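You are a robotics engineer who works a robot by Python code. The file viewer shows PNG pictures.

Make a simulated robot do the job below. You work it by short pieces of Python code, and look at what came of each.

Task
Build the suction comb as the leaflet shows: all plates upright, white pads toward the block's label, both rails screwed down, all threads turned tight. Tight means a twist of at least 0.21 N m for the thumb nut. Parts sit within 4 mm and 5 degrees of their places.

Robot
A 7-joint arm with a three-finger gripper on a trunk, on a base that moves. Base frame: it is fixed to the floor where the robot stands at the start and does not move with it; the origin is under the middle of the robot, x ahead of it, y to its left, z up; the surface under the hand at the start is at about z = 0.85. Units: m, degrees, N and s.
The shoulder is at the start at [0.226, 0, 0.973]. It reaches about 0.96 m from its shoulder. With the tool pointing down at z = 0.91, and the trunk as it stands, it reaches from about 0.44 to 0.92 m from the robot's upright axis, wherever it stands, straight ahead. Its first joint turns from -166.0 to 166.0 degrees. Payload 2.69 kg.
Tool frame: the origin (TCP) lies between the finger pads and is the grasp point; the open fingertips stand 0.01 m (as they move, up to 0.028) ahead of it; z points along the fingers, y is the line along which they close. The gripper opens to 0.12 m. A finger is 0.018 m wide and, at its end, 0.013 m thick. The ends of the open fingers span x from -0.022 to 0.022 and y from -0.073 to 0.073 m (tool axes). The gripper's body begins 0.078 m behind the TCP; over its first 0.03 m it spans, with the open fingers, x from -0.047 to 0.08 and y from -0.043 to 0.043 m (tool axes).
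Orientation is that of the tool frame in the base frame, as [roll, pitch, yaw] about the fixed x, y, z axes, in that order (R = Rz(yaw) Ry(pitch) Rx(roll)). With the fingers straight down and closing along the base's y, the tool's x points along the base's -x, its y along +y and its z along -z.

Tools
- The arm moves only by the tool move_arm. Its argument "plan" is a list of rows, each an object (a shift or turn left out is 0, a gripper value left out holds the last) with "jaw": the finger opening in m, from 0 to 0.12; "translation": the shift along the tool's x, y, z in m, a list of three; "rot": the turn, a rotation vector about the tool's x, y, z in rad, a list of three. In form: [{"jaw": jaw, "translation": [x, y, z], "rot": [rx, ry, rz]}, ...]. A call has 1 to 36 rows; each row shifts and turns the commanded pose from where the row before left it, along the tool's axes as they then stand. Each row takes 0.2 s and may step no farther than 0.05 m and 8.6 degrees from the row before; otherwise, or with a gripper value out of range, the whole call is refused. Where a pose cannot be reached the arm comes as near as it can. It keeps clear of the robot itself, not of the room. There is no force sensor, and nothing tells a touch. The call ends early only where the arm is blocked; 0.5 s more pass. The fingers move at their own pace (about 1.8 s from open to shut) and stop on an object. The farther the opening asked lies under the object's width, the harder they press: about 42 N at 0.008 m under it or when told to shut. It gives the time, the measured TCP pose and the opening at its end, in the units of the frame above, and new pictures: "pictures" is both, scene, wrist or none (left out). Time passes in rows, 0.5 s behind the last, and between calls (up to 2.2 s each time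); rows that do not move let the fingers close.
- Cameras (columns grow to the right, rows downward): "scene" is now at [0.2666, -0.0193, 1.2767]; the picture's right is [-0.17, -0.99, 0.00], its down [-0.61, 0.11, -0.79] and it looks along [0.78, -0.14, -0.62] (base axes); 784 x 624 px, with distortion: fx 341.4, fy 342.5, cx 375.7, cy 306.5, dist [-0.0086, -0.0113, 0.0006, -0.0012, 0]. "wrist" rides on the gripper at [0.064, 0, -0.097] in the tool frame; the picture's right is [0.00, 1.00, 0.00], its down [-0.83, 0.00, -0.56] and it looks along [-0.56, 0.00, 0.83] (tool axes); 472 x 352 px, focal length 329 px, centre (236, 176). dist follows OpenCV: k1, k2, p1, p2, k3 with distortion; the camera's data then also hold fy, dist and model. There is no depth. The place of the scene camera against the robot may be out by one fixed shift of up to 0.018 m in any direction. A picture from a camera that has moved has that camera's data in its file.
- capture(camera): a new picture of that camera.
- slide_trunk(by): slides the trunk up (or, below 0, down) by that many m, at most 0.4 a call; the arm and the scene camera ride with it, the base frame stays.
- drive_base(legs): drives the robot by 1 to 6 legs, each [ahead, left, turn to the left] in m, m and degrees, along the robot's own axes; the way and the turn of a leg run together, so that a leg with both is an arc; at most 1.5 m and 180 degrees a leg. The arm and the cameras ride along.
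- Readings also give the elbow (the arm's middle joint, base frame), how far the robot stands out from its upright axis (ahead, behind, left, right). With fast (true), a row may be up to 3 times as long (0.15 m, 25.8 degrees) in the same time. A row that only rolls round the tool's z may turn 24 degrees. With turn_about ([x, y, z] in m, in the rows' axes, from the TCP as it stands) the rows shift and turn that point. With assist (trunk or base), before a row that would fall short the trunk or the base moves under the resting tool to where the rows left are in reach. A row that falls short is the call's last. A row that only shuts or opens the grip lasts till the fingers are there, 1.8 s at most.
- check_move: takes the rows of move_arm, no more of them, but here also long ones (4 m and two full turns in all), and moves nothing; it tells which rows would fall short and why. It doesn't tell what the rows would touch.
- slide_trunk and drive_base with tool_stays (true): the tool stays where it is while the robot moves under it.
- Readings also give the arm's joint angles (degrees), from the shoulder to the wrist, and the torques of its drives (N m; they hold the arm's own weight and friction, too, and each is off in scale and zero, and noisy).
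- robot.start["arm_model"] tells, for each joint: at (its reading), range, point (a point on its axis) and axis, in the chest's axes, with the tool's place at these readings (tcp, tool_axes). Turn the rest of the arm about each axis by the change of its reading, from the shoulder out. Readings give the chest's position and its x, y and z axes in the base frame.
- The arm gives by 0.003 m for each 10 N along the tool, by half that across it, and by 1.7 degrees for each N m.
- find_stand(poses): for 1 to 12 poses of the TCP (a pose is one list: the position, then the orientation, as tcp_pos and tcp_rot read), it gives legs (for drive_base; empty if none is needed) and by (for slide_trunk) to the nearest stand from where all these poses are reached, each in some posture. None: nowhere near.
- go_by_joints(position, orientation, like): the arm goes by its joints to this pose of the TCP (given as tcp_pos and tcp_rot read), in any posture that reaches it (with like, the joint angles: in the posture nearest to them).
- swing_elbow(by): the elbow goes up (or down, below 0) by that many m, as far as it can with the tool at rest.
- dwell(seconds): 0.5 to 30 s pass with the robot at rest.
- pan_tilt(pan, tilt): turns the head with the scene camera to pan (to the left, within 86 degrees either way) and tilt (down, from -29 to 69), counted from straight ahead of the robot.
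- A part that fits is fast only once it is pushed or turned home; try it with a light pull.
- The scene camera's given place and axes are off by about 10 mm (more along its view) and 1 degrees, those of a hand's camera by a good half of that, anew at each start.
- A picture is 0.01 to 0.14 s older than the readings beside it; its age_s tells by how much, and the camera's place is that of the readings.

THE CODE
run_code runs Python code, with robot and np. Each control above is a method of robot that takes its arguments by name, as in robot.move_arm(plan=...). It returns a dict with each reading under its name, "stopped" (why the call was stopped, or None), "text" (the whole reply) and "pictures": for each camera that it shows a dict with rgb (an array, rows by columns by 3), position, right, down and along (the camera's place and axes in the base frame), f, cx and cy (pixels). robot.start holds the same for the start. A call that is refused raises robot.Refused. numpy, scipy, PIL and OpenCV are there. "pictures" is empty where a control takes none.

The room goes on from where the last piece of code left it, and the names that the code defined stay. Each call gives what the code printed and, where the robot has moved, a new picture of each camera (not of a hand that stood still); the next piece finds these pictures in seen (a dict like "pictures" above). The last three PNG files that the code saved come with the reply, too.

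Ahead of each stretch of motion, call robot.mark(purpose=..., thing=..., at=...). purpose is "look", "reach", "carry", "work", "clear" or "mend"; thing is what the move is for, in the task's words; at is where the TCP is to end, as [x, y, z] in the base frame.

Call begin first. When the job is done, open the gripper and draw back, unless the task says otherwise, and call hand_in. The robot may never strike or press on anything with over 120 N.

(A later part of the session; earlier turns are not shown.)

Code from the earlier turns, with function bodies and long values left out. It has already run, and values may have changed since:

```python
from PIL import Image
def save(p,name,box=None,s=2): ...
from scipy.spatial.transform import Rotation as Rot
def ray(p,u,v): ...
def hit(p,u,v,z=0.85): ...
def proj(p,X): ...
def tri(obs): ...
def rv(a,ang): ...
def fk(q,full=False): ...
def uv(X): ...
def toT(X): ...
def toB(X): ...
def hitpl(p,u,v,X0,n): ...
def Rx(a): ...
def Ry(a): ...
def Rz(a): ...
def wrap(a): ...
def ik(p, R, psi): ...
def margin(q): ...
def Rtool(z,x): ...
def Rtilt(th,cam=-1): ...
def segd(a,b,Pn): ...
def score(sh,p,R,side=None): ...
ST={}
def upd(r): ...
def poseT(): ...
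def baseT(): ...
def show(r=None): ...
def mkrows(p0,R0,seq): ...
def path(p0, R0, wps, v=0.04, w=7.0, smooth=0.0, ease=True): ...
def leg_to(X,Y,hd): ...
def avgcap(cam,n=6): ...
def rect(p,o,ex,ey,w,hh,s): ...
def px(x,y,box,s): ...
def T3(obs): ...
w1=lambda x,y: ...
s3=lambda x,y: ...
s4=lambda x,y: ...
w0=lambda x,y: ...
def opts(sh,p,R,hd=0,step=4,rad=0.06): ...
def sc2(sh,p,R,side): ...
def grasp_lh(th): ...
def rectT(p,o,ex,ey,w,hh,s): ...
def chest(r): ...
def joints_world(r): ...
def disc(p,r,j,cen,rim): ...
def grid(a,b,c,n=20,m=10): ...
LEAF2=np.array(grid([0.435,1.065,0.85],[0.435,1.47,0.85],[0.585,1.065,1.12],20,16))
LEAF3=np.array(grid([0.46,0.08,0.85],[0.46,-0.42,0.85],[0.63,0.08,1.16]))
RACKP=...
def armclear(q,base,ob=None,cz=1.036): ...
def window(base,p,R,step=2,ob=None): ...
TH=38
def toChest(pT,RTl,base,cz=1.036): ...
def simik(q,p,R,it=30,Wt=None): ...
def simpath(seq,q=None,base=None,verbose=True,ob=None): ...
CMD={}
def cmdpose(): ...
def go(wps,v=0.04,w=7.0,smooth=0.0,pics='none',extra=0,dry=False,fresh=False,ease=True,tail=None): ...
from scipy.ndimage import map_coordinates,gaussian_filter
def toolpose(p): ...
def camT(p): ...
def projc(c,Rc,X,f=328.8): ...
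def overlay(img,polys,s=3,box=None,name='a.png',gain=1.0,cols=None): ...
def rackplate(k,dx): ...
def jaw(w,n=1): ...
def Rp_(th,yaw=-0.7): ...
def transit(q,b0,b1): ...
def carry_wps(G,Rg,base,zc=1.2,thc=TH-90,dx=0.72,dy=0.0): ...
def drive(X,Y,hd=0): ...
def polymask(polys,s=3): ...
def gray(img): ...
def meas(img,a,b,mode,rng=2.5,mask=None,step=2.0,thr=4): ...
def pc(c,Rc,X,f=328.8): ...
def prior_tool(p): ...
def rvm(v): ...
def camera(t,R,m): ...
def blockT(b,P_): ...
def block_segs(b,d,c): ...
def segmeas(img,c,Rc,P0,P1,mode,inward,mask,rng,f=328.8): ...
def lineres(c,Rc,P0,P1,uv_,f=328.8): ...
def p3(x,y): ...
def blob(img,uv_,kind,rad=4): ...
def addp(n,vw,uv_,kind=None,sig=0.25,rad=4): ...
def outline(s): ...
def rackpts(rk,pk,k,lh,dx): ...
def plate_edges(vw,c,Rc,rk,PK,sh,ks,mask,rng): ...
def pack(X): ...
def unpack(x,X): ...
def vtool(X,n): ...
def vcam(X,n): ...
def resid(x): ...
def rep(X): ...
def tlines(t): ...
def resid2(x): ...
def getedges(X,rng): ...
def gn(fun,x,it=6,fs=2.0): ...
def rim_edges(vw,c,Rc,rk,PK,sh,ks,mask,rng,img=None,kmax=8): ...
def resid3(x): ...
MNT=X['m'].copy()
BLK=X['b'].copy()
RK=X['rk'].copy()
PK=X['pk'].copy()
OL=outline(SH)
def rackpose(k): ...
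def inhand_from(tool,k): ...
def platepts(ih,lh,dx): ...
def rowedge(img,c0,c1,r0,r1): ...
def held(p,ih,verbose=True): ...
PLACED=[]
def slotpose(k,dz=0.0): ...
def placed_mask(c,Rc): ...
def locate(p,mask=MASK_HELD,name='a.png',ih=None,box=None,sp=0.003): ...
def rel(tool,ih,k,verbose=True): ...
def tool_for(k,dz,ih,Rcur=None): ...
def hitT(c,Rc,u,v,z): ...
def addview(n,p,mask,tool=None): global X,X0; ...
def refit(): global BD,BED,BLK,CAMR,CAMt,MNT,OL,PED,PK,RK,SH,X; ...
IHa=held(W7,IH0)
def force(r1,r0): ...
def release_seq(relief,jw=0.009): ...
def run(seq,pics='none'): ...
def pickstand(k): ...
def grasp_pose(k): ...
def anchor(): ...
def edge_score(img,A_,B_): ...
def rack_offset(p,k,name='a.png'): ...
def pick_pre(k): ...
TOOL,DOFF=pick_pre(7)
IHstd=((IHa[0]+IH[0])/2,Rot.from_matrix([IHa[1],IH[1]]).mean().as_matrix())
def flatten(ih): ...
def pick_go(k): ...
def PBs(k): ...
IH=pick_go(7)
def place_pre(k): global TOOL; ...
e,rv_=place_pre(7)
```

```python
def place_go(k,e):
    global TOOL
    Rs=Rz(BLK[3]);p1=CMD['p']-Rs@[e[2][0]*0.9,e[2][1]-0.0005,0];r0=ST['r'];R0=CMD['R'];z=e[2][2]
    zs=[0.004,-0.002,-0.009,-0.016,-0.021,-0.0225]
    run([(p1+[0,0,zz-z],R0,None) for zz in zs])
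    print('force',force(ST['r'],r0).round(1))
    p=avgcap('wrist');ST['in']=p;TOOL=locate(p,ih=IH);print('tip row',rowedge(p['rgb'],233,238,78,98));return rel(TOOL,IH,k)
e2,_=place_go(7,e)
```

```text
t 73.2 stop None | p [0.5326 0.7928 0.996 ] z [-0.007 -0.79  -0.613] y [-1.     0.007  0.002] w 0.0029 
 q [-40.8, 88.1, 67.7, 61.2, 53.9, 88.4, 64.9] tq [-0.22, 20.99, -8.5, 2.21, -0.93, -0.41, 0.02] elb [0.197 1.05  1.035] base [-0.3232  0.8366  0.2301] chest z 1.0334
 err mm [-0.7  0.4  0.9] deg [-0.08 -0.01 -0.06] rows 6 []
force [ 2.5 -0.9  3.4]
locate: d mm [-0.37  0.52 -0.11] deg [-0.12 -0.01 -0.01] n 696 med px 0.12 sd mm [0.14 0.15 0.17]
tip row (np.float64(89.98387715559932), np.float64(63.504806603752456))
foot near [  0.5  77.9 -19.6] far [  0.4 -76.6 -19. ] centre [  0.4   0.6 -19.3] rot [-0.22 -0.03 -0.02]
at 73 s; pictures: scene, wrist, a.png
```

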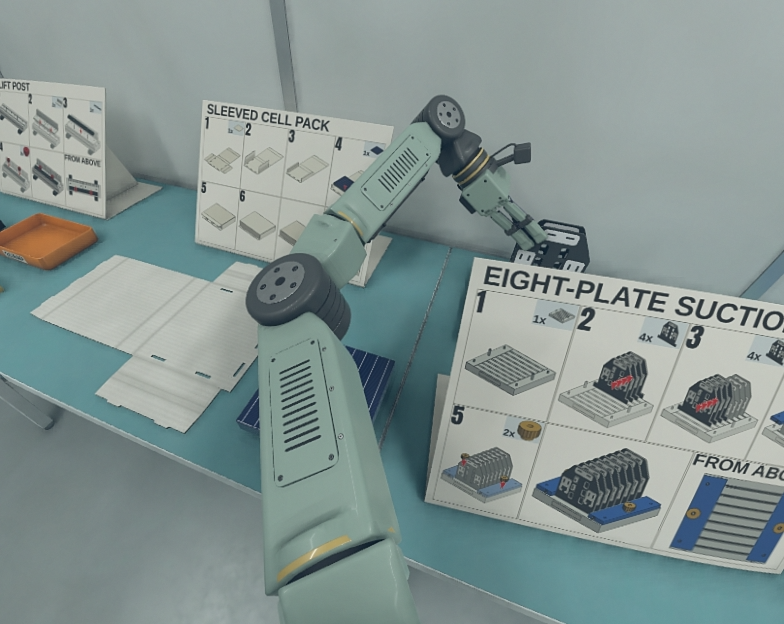

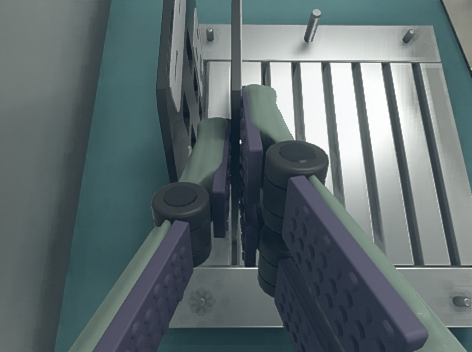

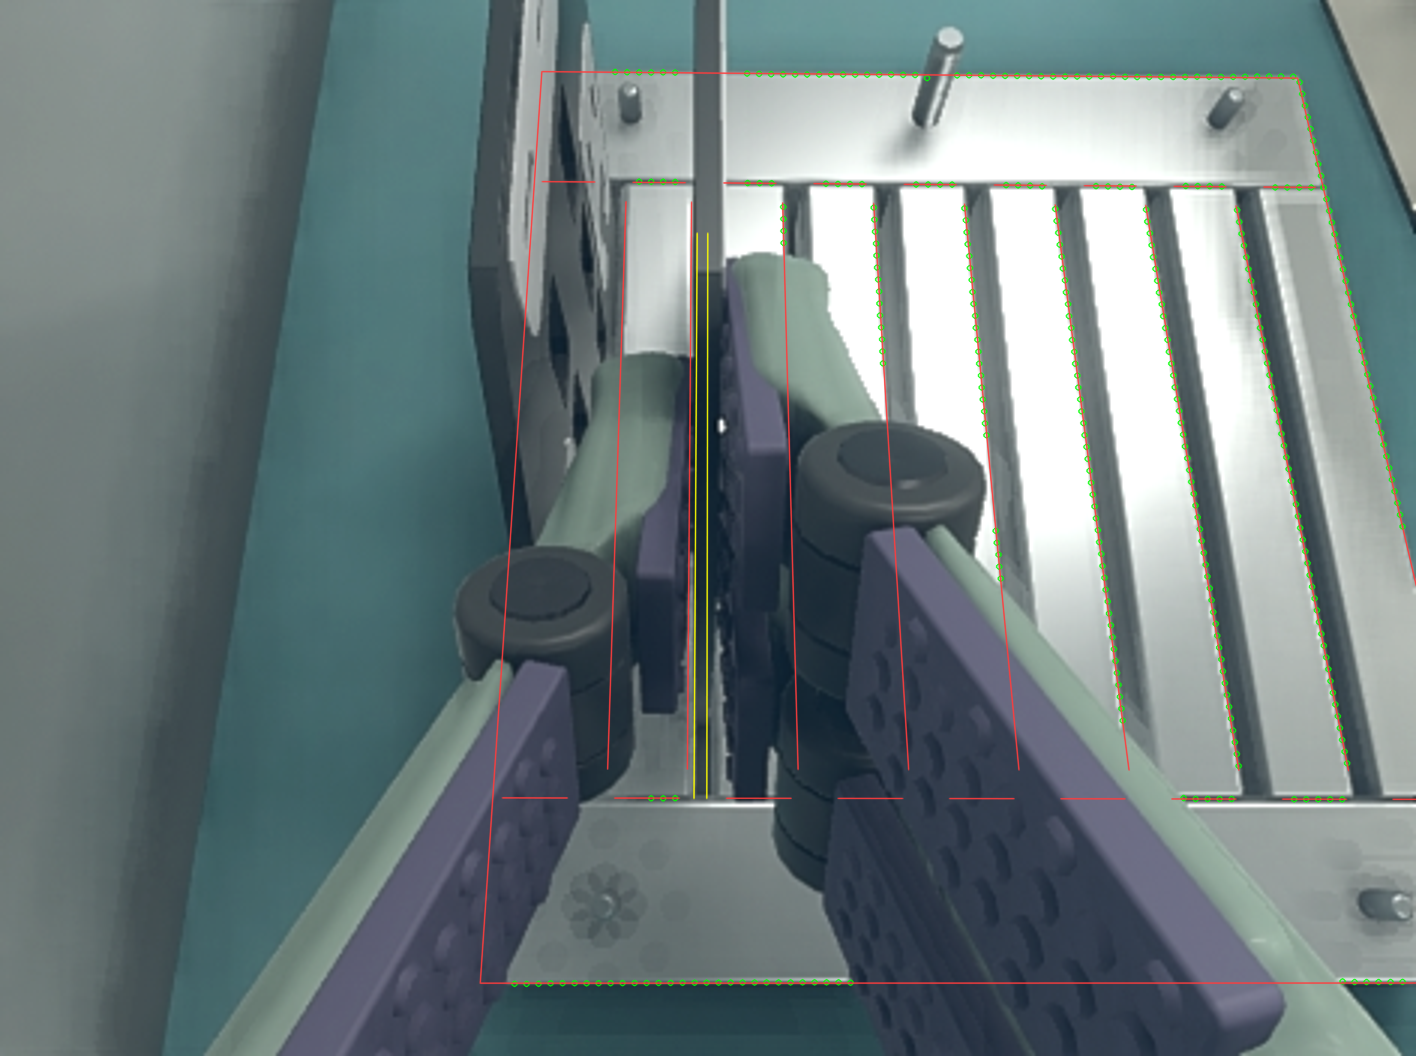

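```python
def place_go(k,e):
    global TOOL
    Rs=Rz(BLK[3]);p1=CMD['p']-Rs@[e[2][0]*0.85,e[2][1],0];r0=ST['r'];R0=CMD['R'];z=e[2][2]
    zs=[0.004,-0.002,-0.009,-0.016,-0.021,-0.0225]
    run([(p1+[0,0,zz-z],R0,None) for zz in zs])
    print('force',force(ST['r'],r0).round(1))
    p=avgcap('wrist');ST['in']=p;TOOL=locate(p,ih=IH);print('tip row',rowedge(p['rgb'],233,238,78,98));return rel(TOOL,IH,k)
def release(k,nxt):
    seq=release_seq(0.002);q,mc,me=simpath(seq,verbose=False);assert transit(q,baseT(),nxt).min()>0.045
    robot.mark(purpose="clear", thing="plate", at=[float(x) for x in toB(seq[-1][0])])
    run(seq);PLACED.append(k);p=avgcap('wrist');ST['aft']=p;save(p,'b.png',(0,0,300,130),4)
release(7,pickstand(6))
TOOL,DOFF=pick_pre(6)
```

```text
t 76.0 stop None | p [0.3965 0.8866 1.1795] z [-0.004 -0.257 -0.966] y [-1.     0.01   0.002] w 0.0159 
 q [-52.3, 117.9, 65.2, 69.9, 54.7, 112.8, 54.9] tq [0.46, 17.88, -8.02, -2.66, -0.51, -0.04, -0.06] elb [0.115 1.067 1.216] base [-0.3232  0.8366  0.2301] chest z 1.0331
 err mm [-0.4  0.  -0.5] deg [0.1 0.1 0.1] rows 11 []
t 82.6 stop None | p [0.3084 0.0943 1.18  ] z [-0.006 -0.255 -0.967] y [-1.     0.009  0.003] w 0.0159 
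 q [-52.3, 117.9, 65.2, 69.9, 54.6, 112.8, 54.9] tq [0.07, 16.9, -8.15, -2.49, -0.46, -0.16, -0.01] elb [0.029 0.273 1.212] base [-0.4117  0.0439  0.8301] chest z 1.0314
[]
 err mm [ 0.6 -7.1  0. ] deg [ 0.2   0.19 -0.42]
t 85.0 stop None | p [0.2724 0.242  1.0237] z [ 0.009  0.616 -0.788] y [-1.     0.013 -0.001] w 0.0159 
 q [-64.5, 121.8, 86.3, 105.7, 88.5, 108.6, 54.1] tq [-0.44, 14.63, -8.92, -4.7, 0.81, 0.66, 0.03] elb [-0.029  0.307  1.224] base [-0.4117  0.0438  0.8301] chest z 1.0314
 err mm [ 0.2  0.4 -0.2] deg [-0.   -0.08  0.14] rows 10 []
plate offset mm 0.3 tool-cmd [0.3 0.5 0.4]
at 85 s; pictures: scene, wrist, b.png, a.png
```

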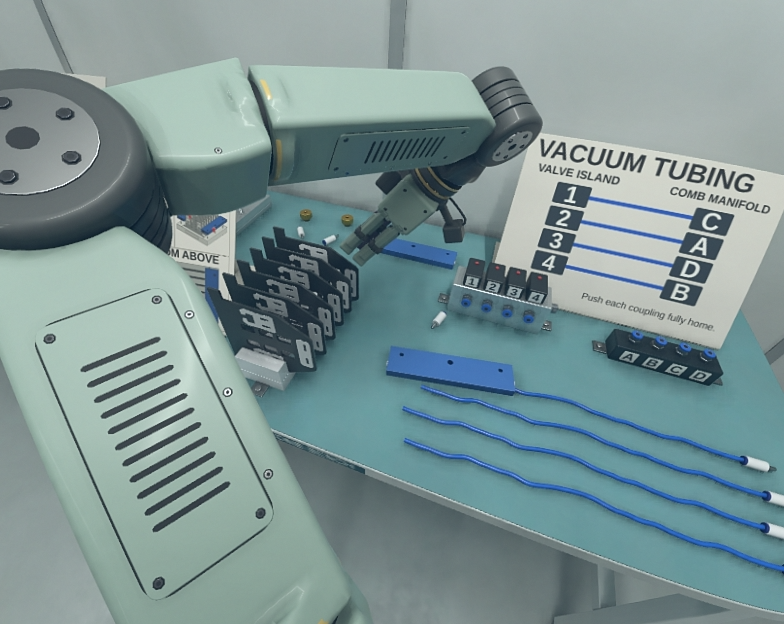

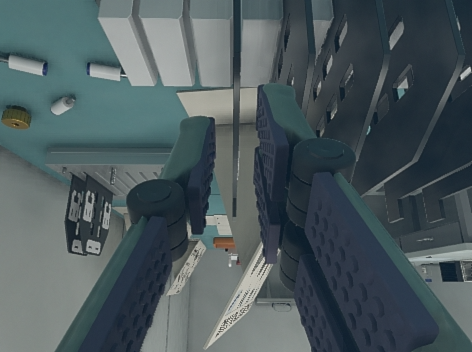

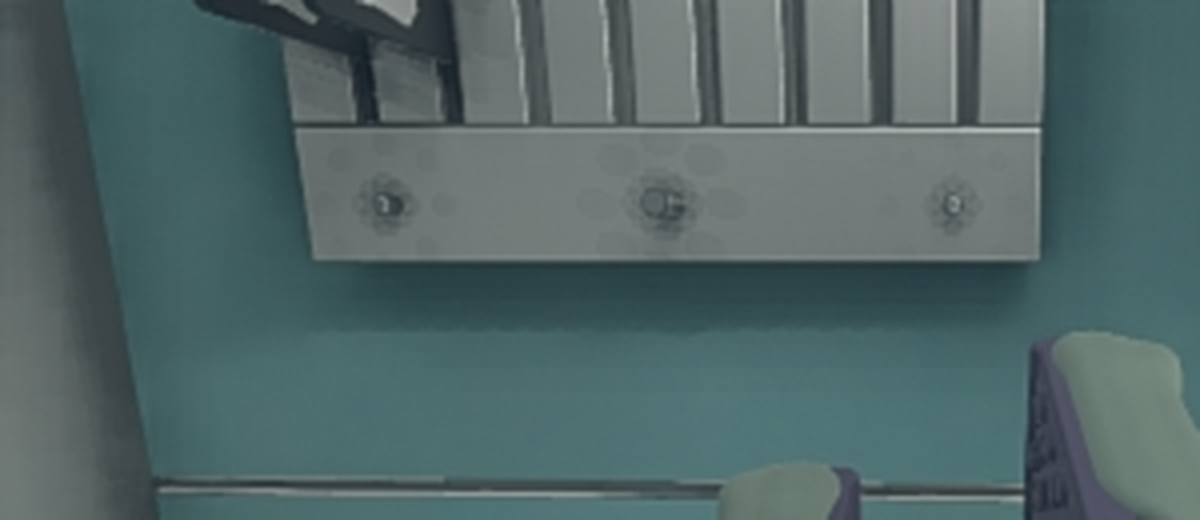

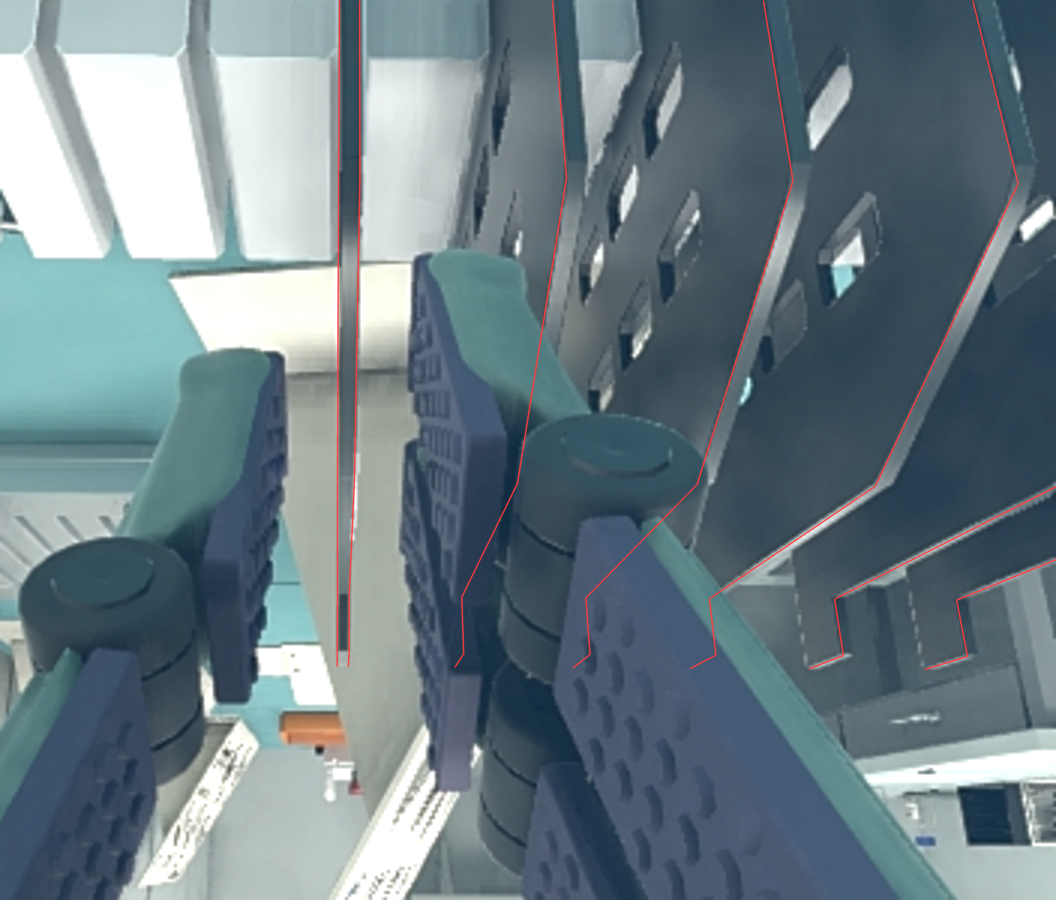

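```python
from scipy.spatial import cKDTree
LEAF1=np.array(grid([0.145,0.445,0.85],[0.10,0.875,0.85],[0.298,0.46,1.12],60,40));obs=np.vstack([LEAF1[::3],LEAF2,LEAF3,RACKP]);KL=cKDTree(np.vstack([LEAF1,LEAF2,LEAF3]))
def toChest(pT,RTl,base,cz=None):
    cz=ST['r']['chest position'][2] if cz is None else cz
    H=Rz(np.radians(base[2]));c=np.array([base[0],base[1],cz])+H@[0.1245,0,0];return H.T@(pT-c),H.T@RTl
GRIP=np.array([[x,y,z] for x in (-0.022,0.022) for y in (-0.02,0.02) for z in (0.028,0,-0.03)]+[[x,y,z] for x in (-0.047,0,0.047) for y in (-0.045,0.045) for z in (-0.078,-0.11,-0.14)]+[[0.09,y,z] for y in (-0.02,0.02) for z in (-0.085,-0.125)]+[[-0.085,y,-0.14] for y in (-0.03,0.03)])
def platecloud(ih): return platepts(ih,np.vstack([np.linspace(OL[i],OL[i+1],6) for i in range(10)]),0)
def tool_transit(p,R,cloud,b0,b1):
    m=9;P_=cloud@R.T+p-[b0[0],b0[1],0]
    for t in np.linspace(0,1,60):
        b=np.array(b0)+t*(np.array(b1)-b0);m=min(m,KL.query(P_@Rz(np.radians(b[2]-b0[2])).T+[b[0],b[1],0])[0].min())
    return m
def pickstand(k): return [-0.395,0.025-0.012*max(0,6-k),0]
def pick_go(k):
    G,Rg=grasp_pose(k);Gc=G+[DOFF,0,0]-(TOOL[0]-CMD['p'])
    dx=0.335-baseT()[0]
    seq2=path(Gc,Rg,carry_wps(Gc,Rg,baseT(),1.21,-35,dx,0.05),0.03,7,0.8)
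    seq=path(*cmdpose(),[(Gc,Rg,0.016)],0.02,7);seq+=[(Gc,Rg,0.016),(Gc,Rg,0.0)]
    q,mc,me=simpath(seq+seq2,verbose=False);tr=transit(q,baseT(),PBs(k));tt=tool_transit(*seq2[-1][:2],np.vstack([GRIP,platecloud(IHstd)]),baseT(),PBs(k))
    print('transit',tr,tt,mc,me,q.round(0));assert tr.min()>0.045 and tt>0.045 and me<0.001
    r=run(seq);assert 0.0015<r['width']<0.005
    p=avgcap('wrist');ih=flatten(inhand_from(prior_tool(p),k));print('TCP in plate',-ih[1].T@ih[0])
    robot.mark(purpose="carry", thing="plate", at=[float(x) for x in toB(tool_for(k,-0.0197,ih)[0])])
    r=run(seq2);assert 0.0015<r['width']<0.005
    p=avgcap('wrist');ST['carry']=p;ST['ih0']=ih;return held(p,ih)
IH=pick_go(6)
e,rv_=place_pre(6)
```

```text
transit [0.1027 0.0754 0.0917 0.1931] 0.07551507997722103 0.12632476020109765 7.059742725889907e-06 [-49. 114.  63.  57.  46. 111.  58.]
t 87.1 stop None | p [0.2729 0.2694 0.9889] z [ 0.009  0.616 -0.788] y [-1.     0.013 -0.001] w 0.0034 
 q [-66.8, 119.1, 89.6, 107.3, 92.4, 105.1, 54.5] tq [0.39, 15.28, -8.96, -4.38, 0.77, 0.76, 0.01] elb [-0.03   0.322  1.209] base [-0.4117  0.0438  0.8301] chest z 1.0314
 err mm [0.3 0.6 0.8] deg [-0.   -0.08  0.14] rows 6 []
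TCP in plate [-0.0004  0.0547  0.1322]
t 90.3 stop None | p [0.3356 0.092  1.211 ] z [-0.005 -0.574 -0.819] y [-1.     0.013 -0.003] w 0.0034 
 q [-49.3, 113.8, 62.3, 57.0, 46.3, 110.7, 57.7] tq [-0.18, 19.66, -7.95, -0.63, -0.91, -0.58, 0.01] elb [0.048 0.27  1.192] base [-0.4117  0.0438  0.8301] chest z 1.0314
 err mm [ 0.6 -1.7  1. ] deg [-0.   -0.16 -0.06] rows 14 []
held: d mm [0.04 0.3  0.96] deg [ 0.45 -0.02  0.09] rows 266.2 88.0 res [-0.3  0.1] n [76, 19, 19] rms [np.float64(0.09), np.float64(0.25), np.float64(0.23)]
t 97.0 stop None | p [0.4267 0.8775 1.2112] z [-0.015 -0.571 -0.821] y [-1.     0.028 -0.001] w 0.0034 
 q [-49.3, 113.9, 62.3, 57.1, 46.3, 110.7, 57.7] tq [0.07, 19.83, -7.73, -0.95, -0.88, -0.45, -0.04] elb [0.142 1.061 1.194] base [-0.323   0.8363 -0.0699] chest z 1.0338
[]
 err mm [2.4 2.9 1.2] deg [ 0.2  -0.09 -0.01]
locate: d mm [0.08 0.87 0.6 ] deg [-0.06  0.06 -0.05] n 304 med px 0.21 sd mm [0.66 0.6  0.44]
t 99.2 stop None | p [0.5079 0.7935 1.0238] z [ 0.    -0.791 -0.612] y [-1.     0.002 -0.003] w 0.0034 
 q [-45.9, 89.7, 67.5, 69.0, 51.4, 86.9, 60.7] tq [-0.32, 21.8, -10.04, 1.49, -1.31, -0.74, -0.06] elb [0.181 1.073 1.043] base [-0.3229  0.8364 -0.0699] chest z 1.0338
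 err mm [-0.1  1.1  0.3] deg [ 0.14 -0.34  0.29] rows 9 []
locate: d mm [-0.14  0.8  -0.16] deg [-0.22  0.12 -0.07] n 526 med px 0.09 sd mm [0.23 0.19 0.17]
tip row (np.float64(86.13533455085896), np.float64(67.24500896390687))
foot near [ 0.3 78.3  8.9] far [  0.9 -76.3   9.1] centre [0.6 1.  9. ] rot [-0.06 -0.21  0.21]
at 99 s; pictures: scene, wrist, a.png
```

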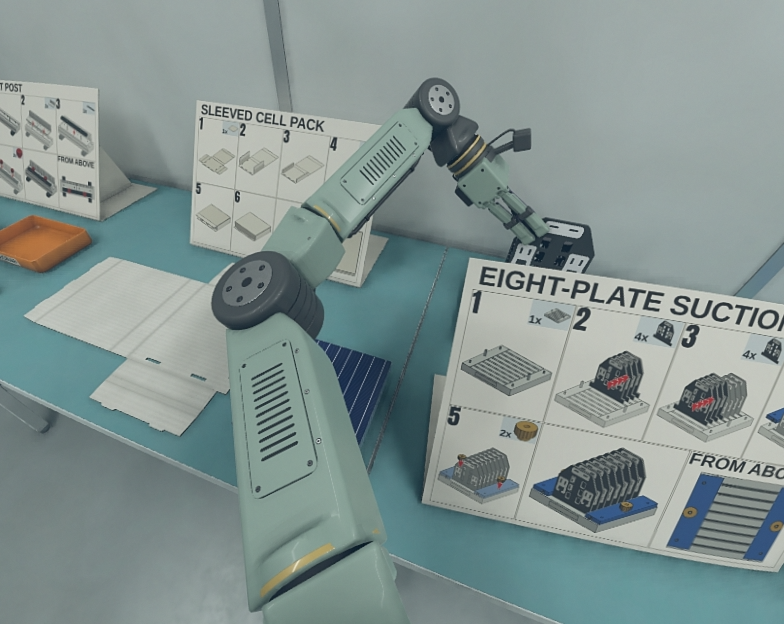

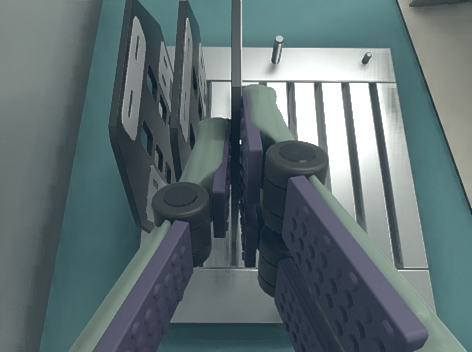

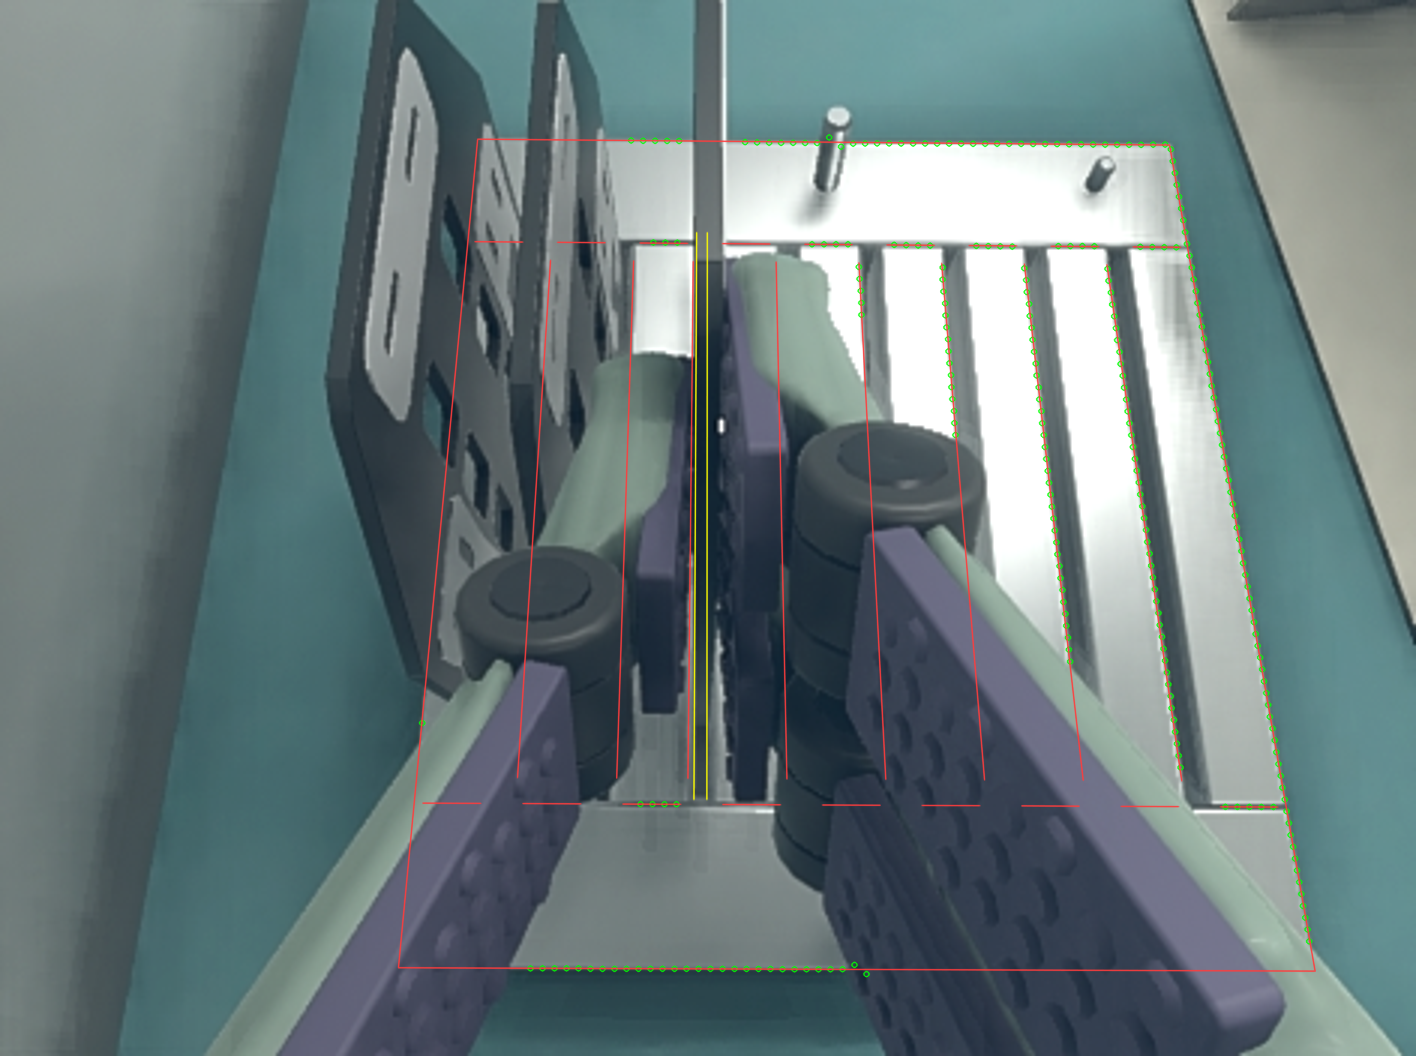

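```python
def finish(k,e,nxt=True):
    e2,_=place_go(k,e)
    assert e2[2][2]<-0.0182 and abs(e2[2][0])<0.0012 and abs(e2[2][1])<0.002
    Image.open('a.png').save('c.png')
    if nxt:
        release(k,pickstand(k-1));return pick_pre(k-1)
TOOL,DOFF=finish(6,e)
```

```text
t 100.6 stop None | p [0.5072 0.7921 0.9934] z [ 0.002 -0.793 -0.609] y [-1.     0.004 -0.008] w 0.0034 
 q [-46.9, 86.9, 68.7, 71.3, 52.8, 85.1, 61.9] tq [0.73, 19.83, -7.79, 1.75, -0.89, 0.31, -0.16] elb [0.176 1.077 1.027] base [-0.323   0.8365 -0.0699] chest z 1.0339
 err mm [-0.3  0.7  1.4] deg [-0.07 -0.64  0.19] rows 6 []
force [1.5 1.3 4.9]
locate: d mm [-1.07  0.18 -0.59] deg [-0.11  0.07 -0.06] n 668 med px 0.1 sd mm [0.15 0.12 0.11]
tip row (np.float64(86.14351983578943), np.float64(70.93662050862962))
foot near [ -0.4  76.5 -19.8] far [ -0.1 -78.1 -19.2] centre [ -0.3  -0.8 -19.5] rot [-0.22 -0.6   0.09]
t 103.1 stop None | p [0.3981 0.8863 1.1787] z [-0.002 -0.259 -0.966] y [-1.     0.008  0.   ] w 0.0159 
 q [-53.8, 118.4, 65.8, 70.5, 53.6, 111.9, 55.1] tq [0.34, 17.37, -8.05, -2.84, -0.35, -0.12, -0.01] elb [0.112 1.066 1.214] base [-0.3229  0.8364 -0.0699] chest z 1.032
 err mm [ 1.1 -0.2 -1.3] deg [-0.    0.    0.23] rows 10 []
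t 109.8 stop None | p [0.3314 0.0993 1.1781] z [ 0.003 -0.259 -0.966] y [-1.    -0.013  0.   ] w 0.0159 
 q [-53.7, 118.3, 65.8, 70.4, 53.6, 112.0, 55.2] tq [0.1, 16.82, -8.24, -2.65, -0.46, -0.14, -0.01] elb [0.044 0.272 1.217] base [-0.3837  0.0349  0.8301] chest z 1.0313
[]
 err mm [-4.   3.1 -1.9] deg [-0.    0.    0.53]
t 112.3 stop None | p [0.2391 0.2408 1.0231] z [ 0.007  0.617 -0.787] y [-1.     0.015  0.003] w 0.0159 
 q [-72.6, 118.7, 78.2, 116.3, 88.0, 112.9, 51.2] tq [-0.36, 13.33, -8.43, -4.12, 0.77, 0.9, -0.03] elb [-0.038  0.327  1.212] base [-0.3837  0.0347  0.8301] chest z 1.0299
 err mm [-1.  -1.3 -0.8] deg [0.1  0.16 0.03] rows 10 []
plate offset mm -0.2 tool-cmd [-0.5 -0.7 -0.8]
at 112 s; pictures: scene, wrist, c.png, b.png, a.png
```

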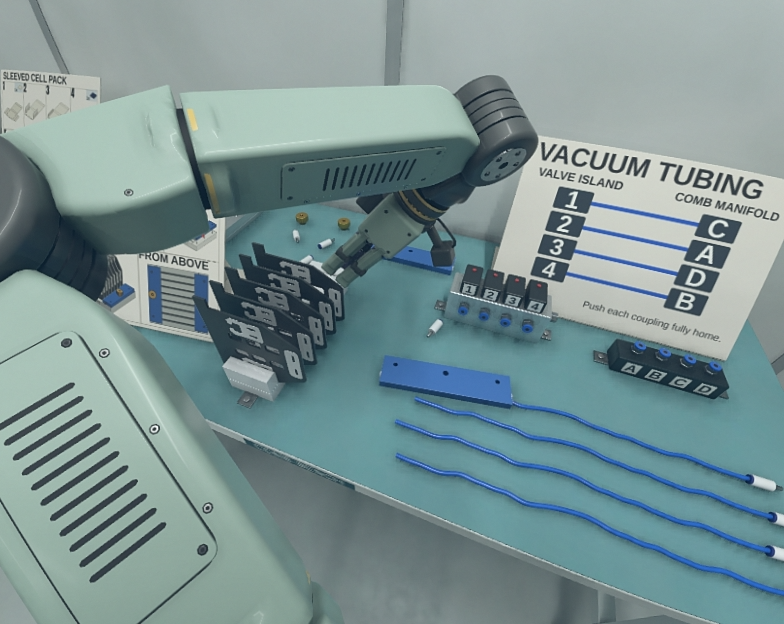

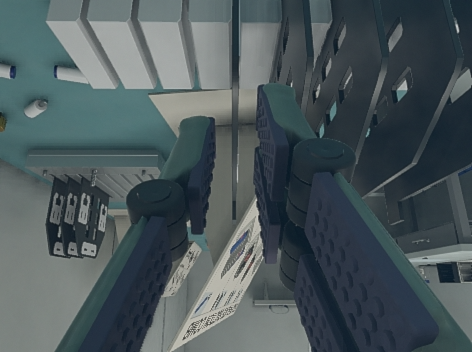

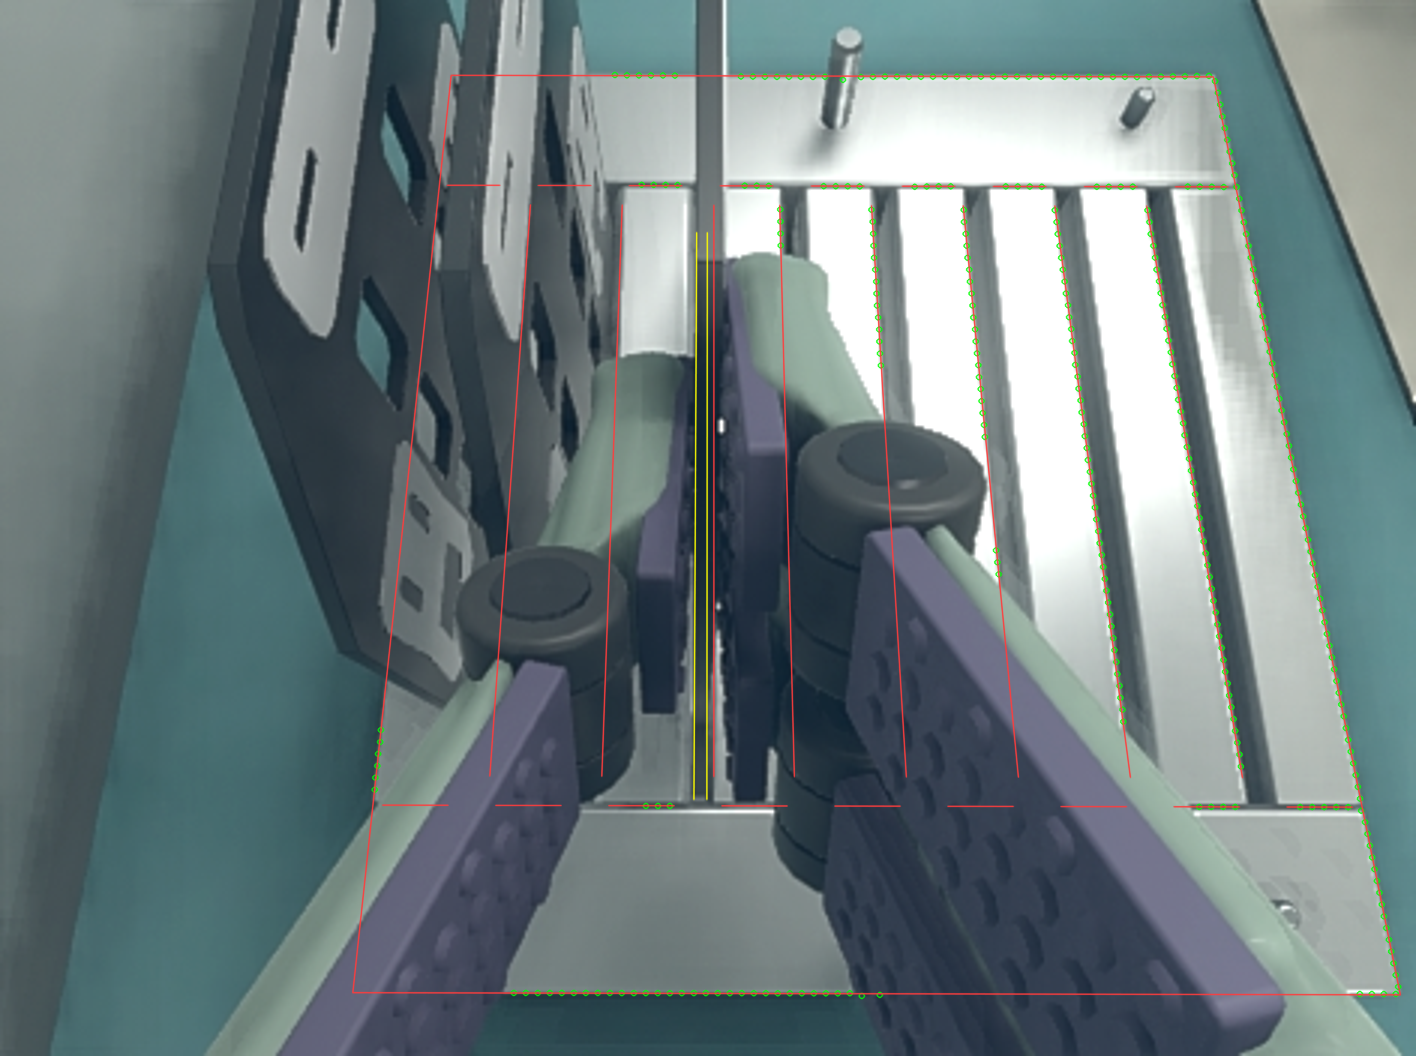

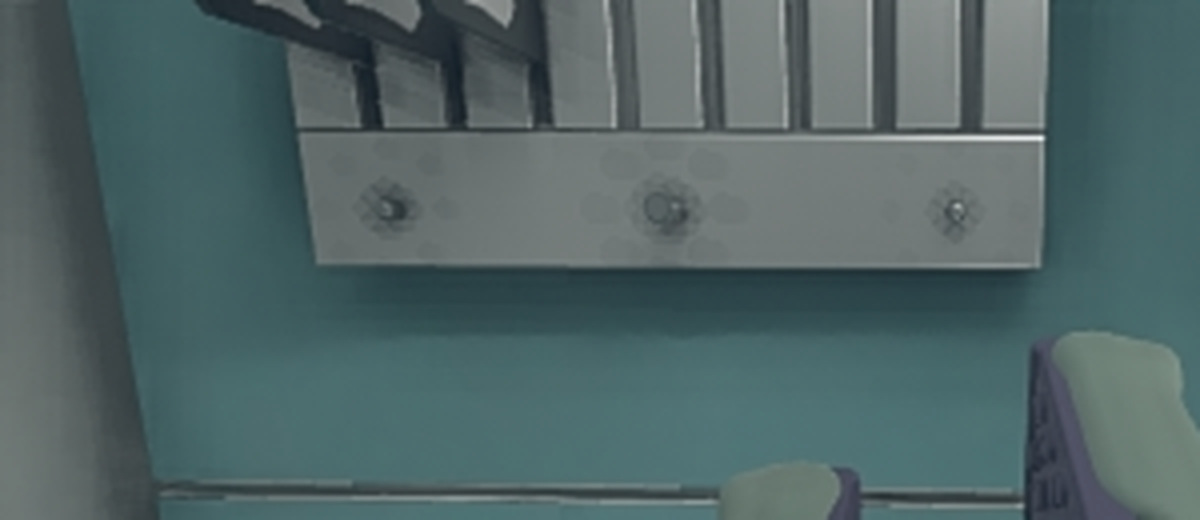

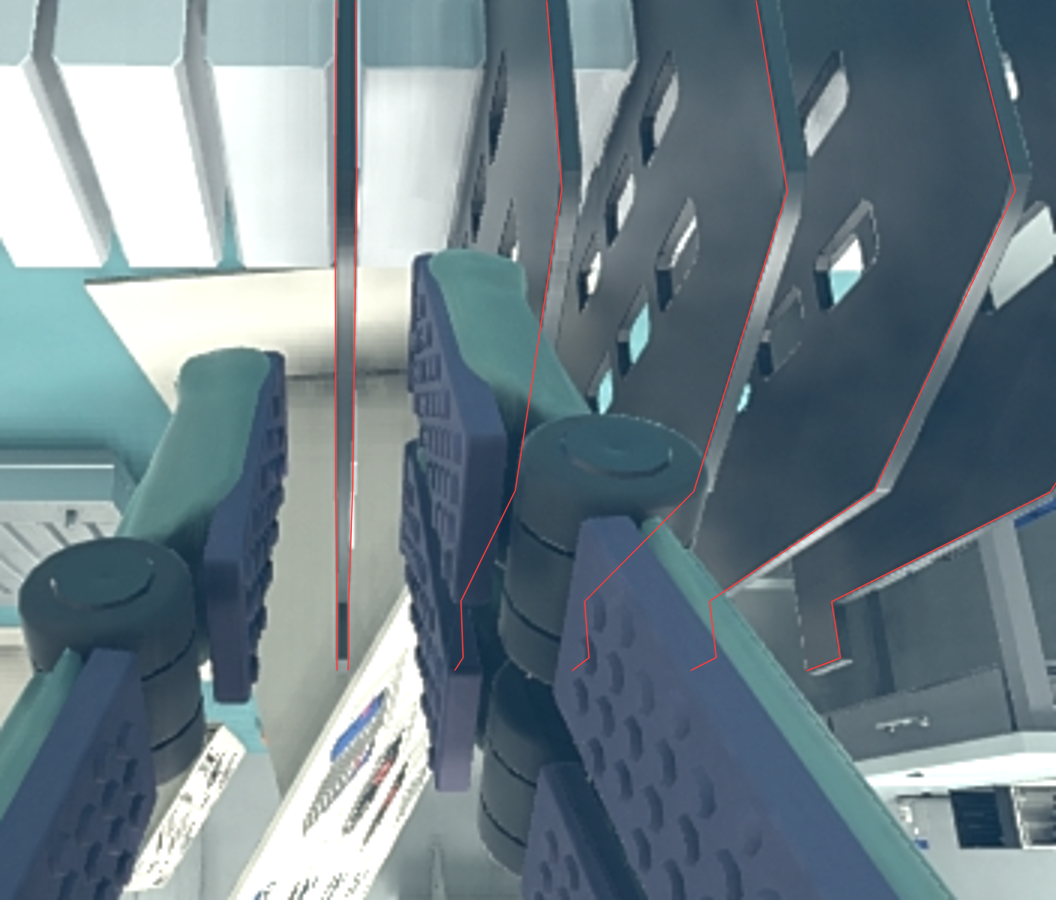

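```python
IH=pick_go(5)
e,rv_=place_pre(5)
# dry look at the later picks
qT=np.array([-53.7,118.3,65.8,70.4,53.6,112.0,55.2])
for k in (4,3,2,1):
    for base in ([-0.395,0.0,0],[-0.395,-0.04,0],[-0.42,0.0,0],[-0.42,-0.04,0]):
        G,Rg=grasp_pose(k);p0=np.array([base[0]+0.72,base[1]+0.05,1.18])
        s=path(p0,Rp_(-15),[(G-0.085*Rg[:,2]+[0,-0.005,-0.005],Rg),(G,Rg)],0.035,7,0.8);q1,mc,me=simpath(s,qT,base,False)
        s2=path(G,Rg,carry_wps(G,Rg,base,1.21,-35,0.335-base[0],0.05),0.03,7,0.8);q2,mc2,me2=simpath(s2,q1,base,False)
        print(k,base,q1.round(0),round(me,4),round(me2,4),transit(q2,base,PBs(k)).min().round(3))
```

```text
transit [0.1124 0.0854 0.0983 0.1924] 0.0651834934756327 0.11940062898552217 7.5995987519188786e-06 [-54. 113.  60.  65.  44. 109.  54.]
t 114.3 stop None | p [0.2427 0.2706 0.9904] z [ 0.003  0.616 -0.788] y [-1.     0.013  0.006] w 0.003 
 q [-75.0, 116.0, 82.0, 117.4, 92.7, 109.6, 52.8] tq [0.61, 14.14, -8.82, -4.13, 0.87, 0.76, -0.01] elb [-0.048  0.344  1.193] base [-0.3837  0.0348  0.8301] chest z 1.0299
 err mm [1.9 0.  1.1] deg [0.01 0.32 0.15] rows 6 []
TCP in plate [-0.0004  0.0561  0.1307]
t 117.6 stop None | p [0.3365 0.0833 1.2113] z [-0.009 -0.572 -0.82 ] y [-1.     0.014  0.001] w 0.003 
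 q [-52.6, 112.2, 58.9, 64.2, 45.4, 109.8, 53.7] tq [-0.03, 19.12, -8.09, -1.44, -0.84, -0.46, 0.02] elb [0.057 0.286 1.185] base [-0.3837  0.0348  0.8301] chest z 1.0316
 err mm [ 1.5 -1.4  1.3] deg [ 0.1   0.08 -0.13] rows 14 []
held: d mm [ 0.02  0.54 -0.29] deg [-0.45 -0.05  0.16] rows 261.5 85.5 res [ 0.3 -0.3] n [73, 19, 19] rms [np.float64(0.07), np.float64(0.2), np.float64(0.2)]
t 124.4 stop None | p [0.3925 0.9148 1.211 ] z [-0.016 -0.572 -0.82 ] y [-1.     0.024  0.003] w 0.003 
 q [-52.6, 112.3, 58.9, 64.2, 45.4, 109.8, 53.7] tq [0.07, 18.99, -8.1, -1.04, -0.8, -0.52, -0.04] elb [0.114 1.115 1.189] base [-0.3327  0.873   0.9301] chest z 1.031
[]
 err mm [ 6.6 -9.4  1. ] deg [ 0.1   0.16 -0.78]
locate: d mm [ 0.38  1.05 -0.59] deg [-0.08  0.1   0.  ] n 324 med px 0.15 sd mm [0.72 0.67 0.59]
t 126.7 stop None | p [0.4812 0.796  1.0224] z [-0.01  -0.781 -0.624] y [-1.     0.011  0.001] w 0.003 
 q [-44.8, 89.1, 67.2, 75.2, 52.9, 84.0, 55.8] tq [-0.41, 21.32, -10.57, 1.27, -1.27, -0.77, -0.06] elb [0.17  1.107 1.037] base [-0.3327  0.8731  0.9301] chest z 1.031
 err mm [-2.8  2.4 -1. ] deg [ 0.15 -0.12 -0.16] rows 10 []
locate: d mm [0.13 0.34 0.16] deg [-0.18  0.08 -0.08] n 417 med px 0.1 sd mm [0.27 0.2  0.15]
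tip row (np.float64(83.68280169374263), np.float64(75.4105301332847))
foot near [-2.1 78.9  8.7] far [ -2.6 -75.7   8.9] centre [-2.4  1.6  8.8] rot [-0.05 -0.05 -0.17]
4 [-0.395, 0.0, 0] [-84. 118.  82. 120.  93. 104.  57.] 0.0 0.0 0.091
4 [-0.395, -0.04, 0] [-87. 116.  83. 117.  97. 103.  63.] 0.0 0.0 0.092
4 [-0.42, 0.0, 0] [-80. 118.  85. 115.  94. 104.  58.] 0.0 0.0 0.077
4 [-0.42, -0.04, 0] [-83. 117.  85. 113.  97. 102.  63.] 0.0 0.0 0.079
3 [-0.395, 0.0, 0] [-89. 117.  79. 125.  93. 105.  56.] 0.0 0.0 0.091
3 [-0.395, -0.04, 0] [-93. 115.  79. 122.  97. 104.  63.] 0.0 0.0 0.092
3 [-0.42, 0.0, 0] [-85. 118.  81. 121.  93. 104.  57.] 0.0 0.0 0.077
3 [-0.42, -0.04, 0] [-89. 116.  82. 118.  97. 103.  63.] 0.0 0.0 0.078
2 [-0.395, 0.0, 0] [-94. 116.  75. 130.  92. 107.  56.] 0.0 0.0 0.091
2 [-0.395, -0.04, 0] [-98. 113.  76. 128.  96. 105.  63.] 0.0 0.0 0.093
2 [-0.42, 0.0, 0] [-90. 117.  78. 126.  93. 106.  56.] 0.0 0.0 0.077
2 [-0.42, -0.04, 0] [-94. 115.  79. 124.  97. 104.  63.] 0.0 0.0 0.078
1 [-0.395, 0.0, 0] [-100.  113.   71.  135.   92.  108.   56.] 0.0 0.0 0.091
1 [-0.395, -0.04, 0] [-103.  111.   73.  132.   96.  107.   63.] 0.0 0.0 0.094
1 [-0.42, 0.0, 0] [-96. 115.  74. 131.  92. 107.  56.] 0.0 0.0 0.077
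1 [-0.42, -0.04, 0] [-99. 113.  75. 129.  97. 106.  63.] 0.0 0.0 0.079
at 127 s; pictures: scene, wrist, a.png
```

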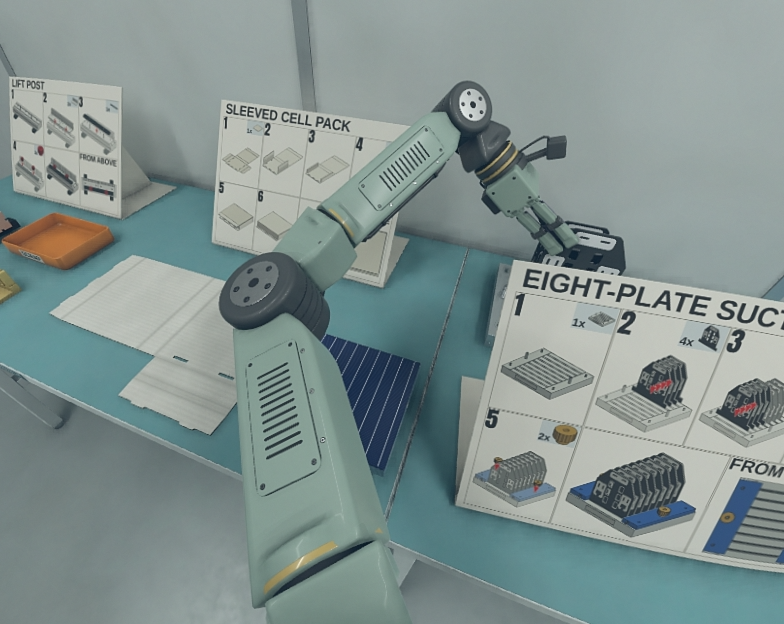

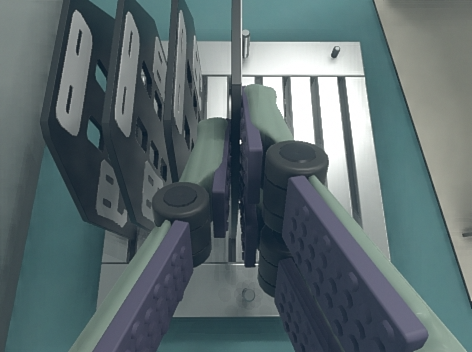

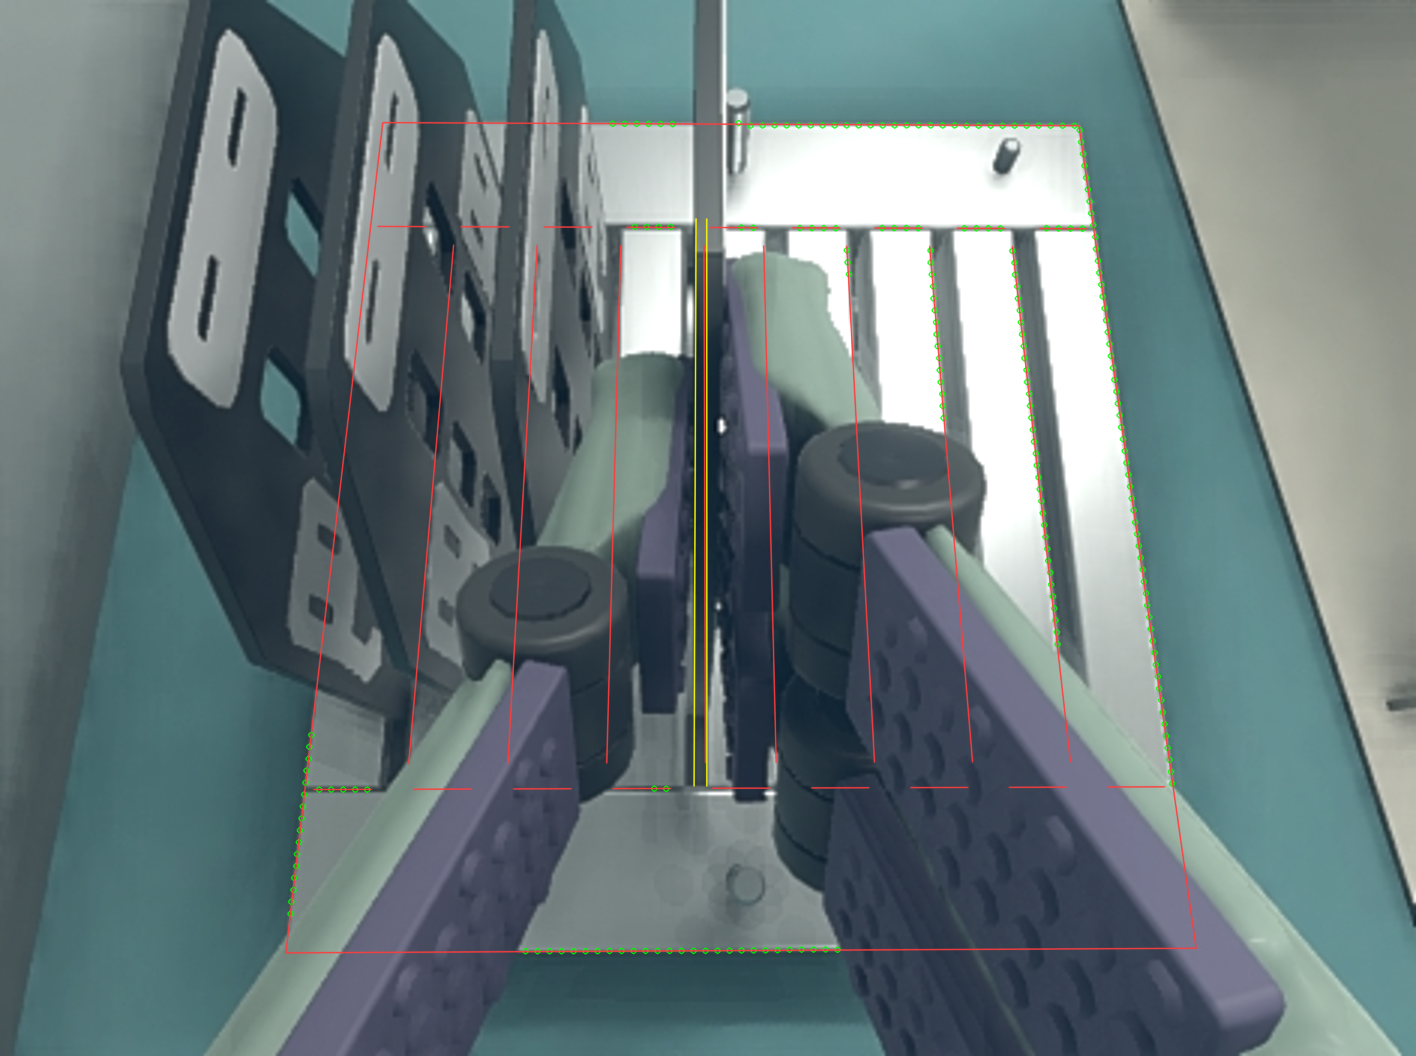

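```python
def pickstand(k): return [-0.405,0.02-0.008*max(0,6-k),0]
TOOL,DOFF=finish(5,e)
```

```text
t 128.2 stop None | p [0.4848 0.7941 0.9938] z [-0.007 -0.786 -0.618] y [-1.     0.007  0.002] w 0.003 
 q [-45.0, 86.5, 68.6, 75.9, 54.3, 82.5, 57.2] tq [0.5, 20.82, -9.18, 0.9, -0.56, -0.39, -0.02] elb [0.171 1.111 1.022] base [-0.3327  0.8731  0.9301] chest z 1.0311
 err mm [-1.2  2.2  1.7] deg [-0.25 -0.05  0.06] rows 6 []
force [-1.4  1.3  2.7]
locate: d mm [-0.65  0.17  0.35] deg [-0.14  0.12 -0.12] n 572 med px 0.09 sd mm [0.18 0.11 0.11]
tip row (np.float64(83.69050747144594), np.float64(72.40394992309662))
foot near [  0.7  76.7 -19.5] far [  0.6 -77.9 -18.5] centre [  0.6  -0.6 -19. ] rot [-0.36  0.05 -0.05]
t 130.9 stop None | p [0.3846 0.9232 1.1792] z [ 0.002 -0.261 -0.965] y [-1.     0.012 -0.005] w 0.016 
 q [-53.1, 117.6, 64.5, 71.1, 54.4, 112.5, 54.7] tq [0.55, 17.54, -8.26, -2.68, -0.53, -0.05, -0.07] elb [0.106 1.106 1.21 ] base [-0.3327  0.8731  0.9301] chest z 1.0315
 err mm [-2.7  0.  -0.8] deg [-0.1  -0.29  0.01] rows 11 []
t 138.2 stop None | p [0.3242 0.0525 1.1799] z [ 0.004 -0.259 -0.966] y [-1.    -0.003 -0.003] w 0.016 
 q [-53.0, 117.6, 64.6, 71.1, 54.3, 112.6, 54.7] tq [0.09, 16.78, -8.22, -2.56, -0.45, -0.16, -0.01] elb [0.041 0.23  1.213] base [-0.3923 -0.0125  1.7301] chest z 1.0316
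[]
 err mm [-2.7  5.  -0.1] deg [ 0.   -0.19  0.08]
t 140.0 stop None | p [0.2346 0.1725 1.0834] z [ 0.005  0.427 -0.904] y [-1.     0.009 -0.002] w 0.016 
 q [-73.2, 119.2, 68.5, 107.4, 76.3, 114.6, 55.7] tq [0.36, 13.63, -8.22, -4.62, 0.38, 0.64, 0.03] elb [-0.053  0.281  1.218] base [-0.3923 -0.0127  1.7301] chest z 1.0318
 err mm [ 26.6 -70.2  59.5] deg [-12.7    0.06   0.35] rows 10 []
plate offset mm 4.0 tool-cmd [ 26.5 -70.   59.3]
at 140 s; pictures: scene, wrist, c.png, b.png, a.png
```

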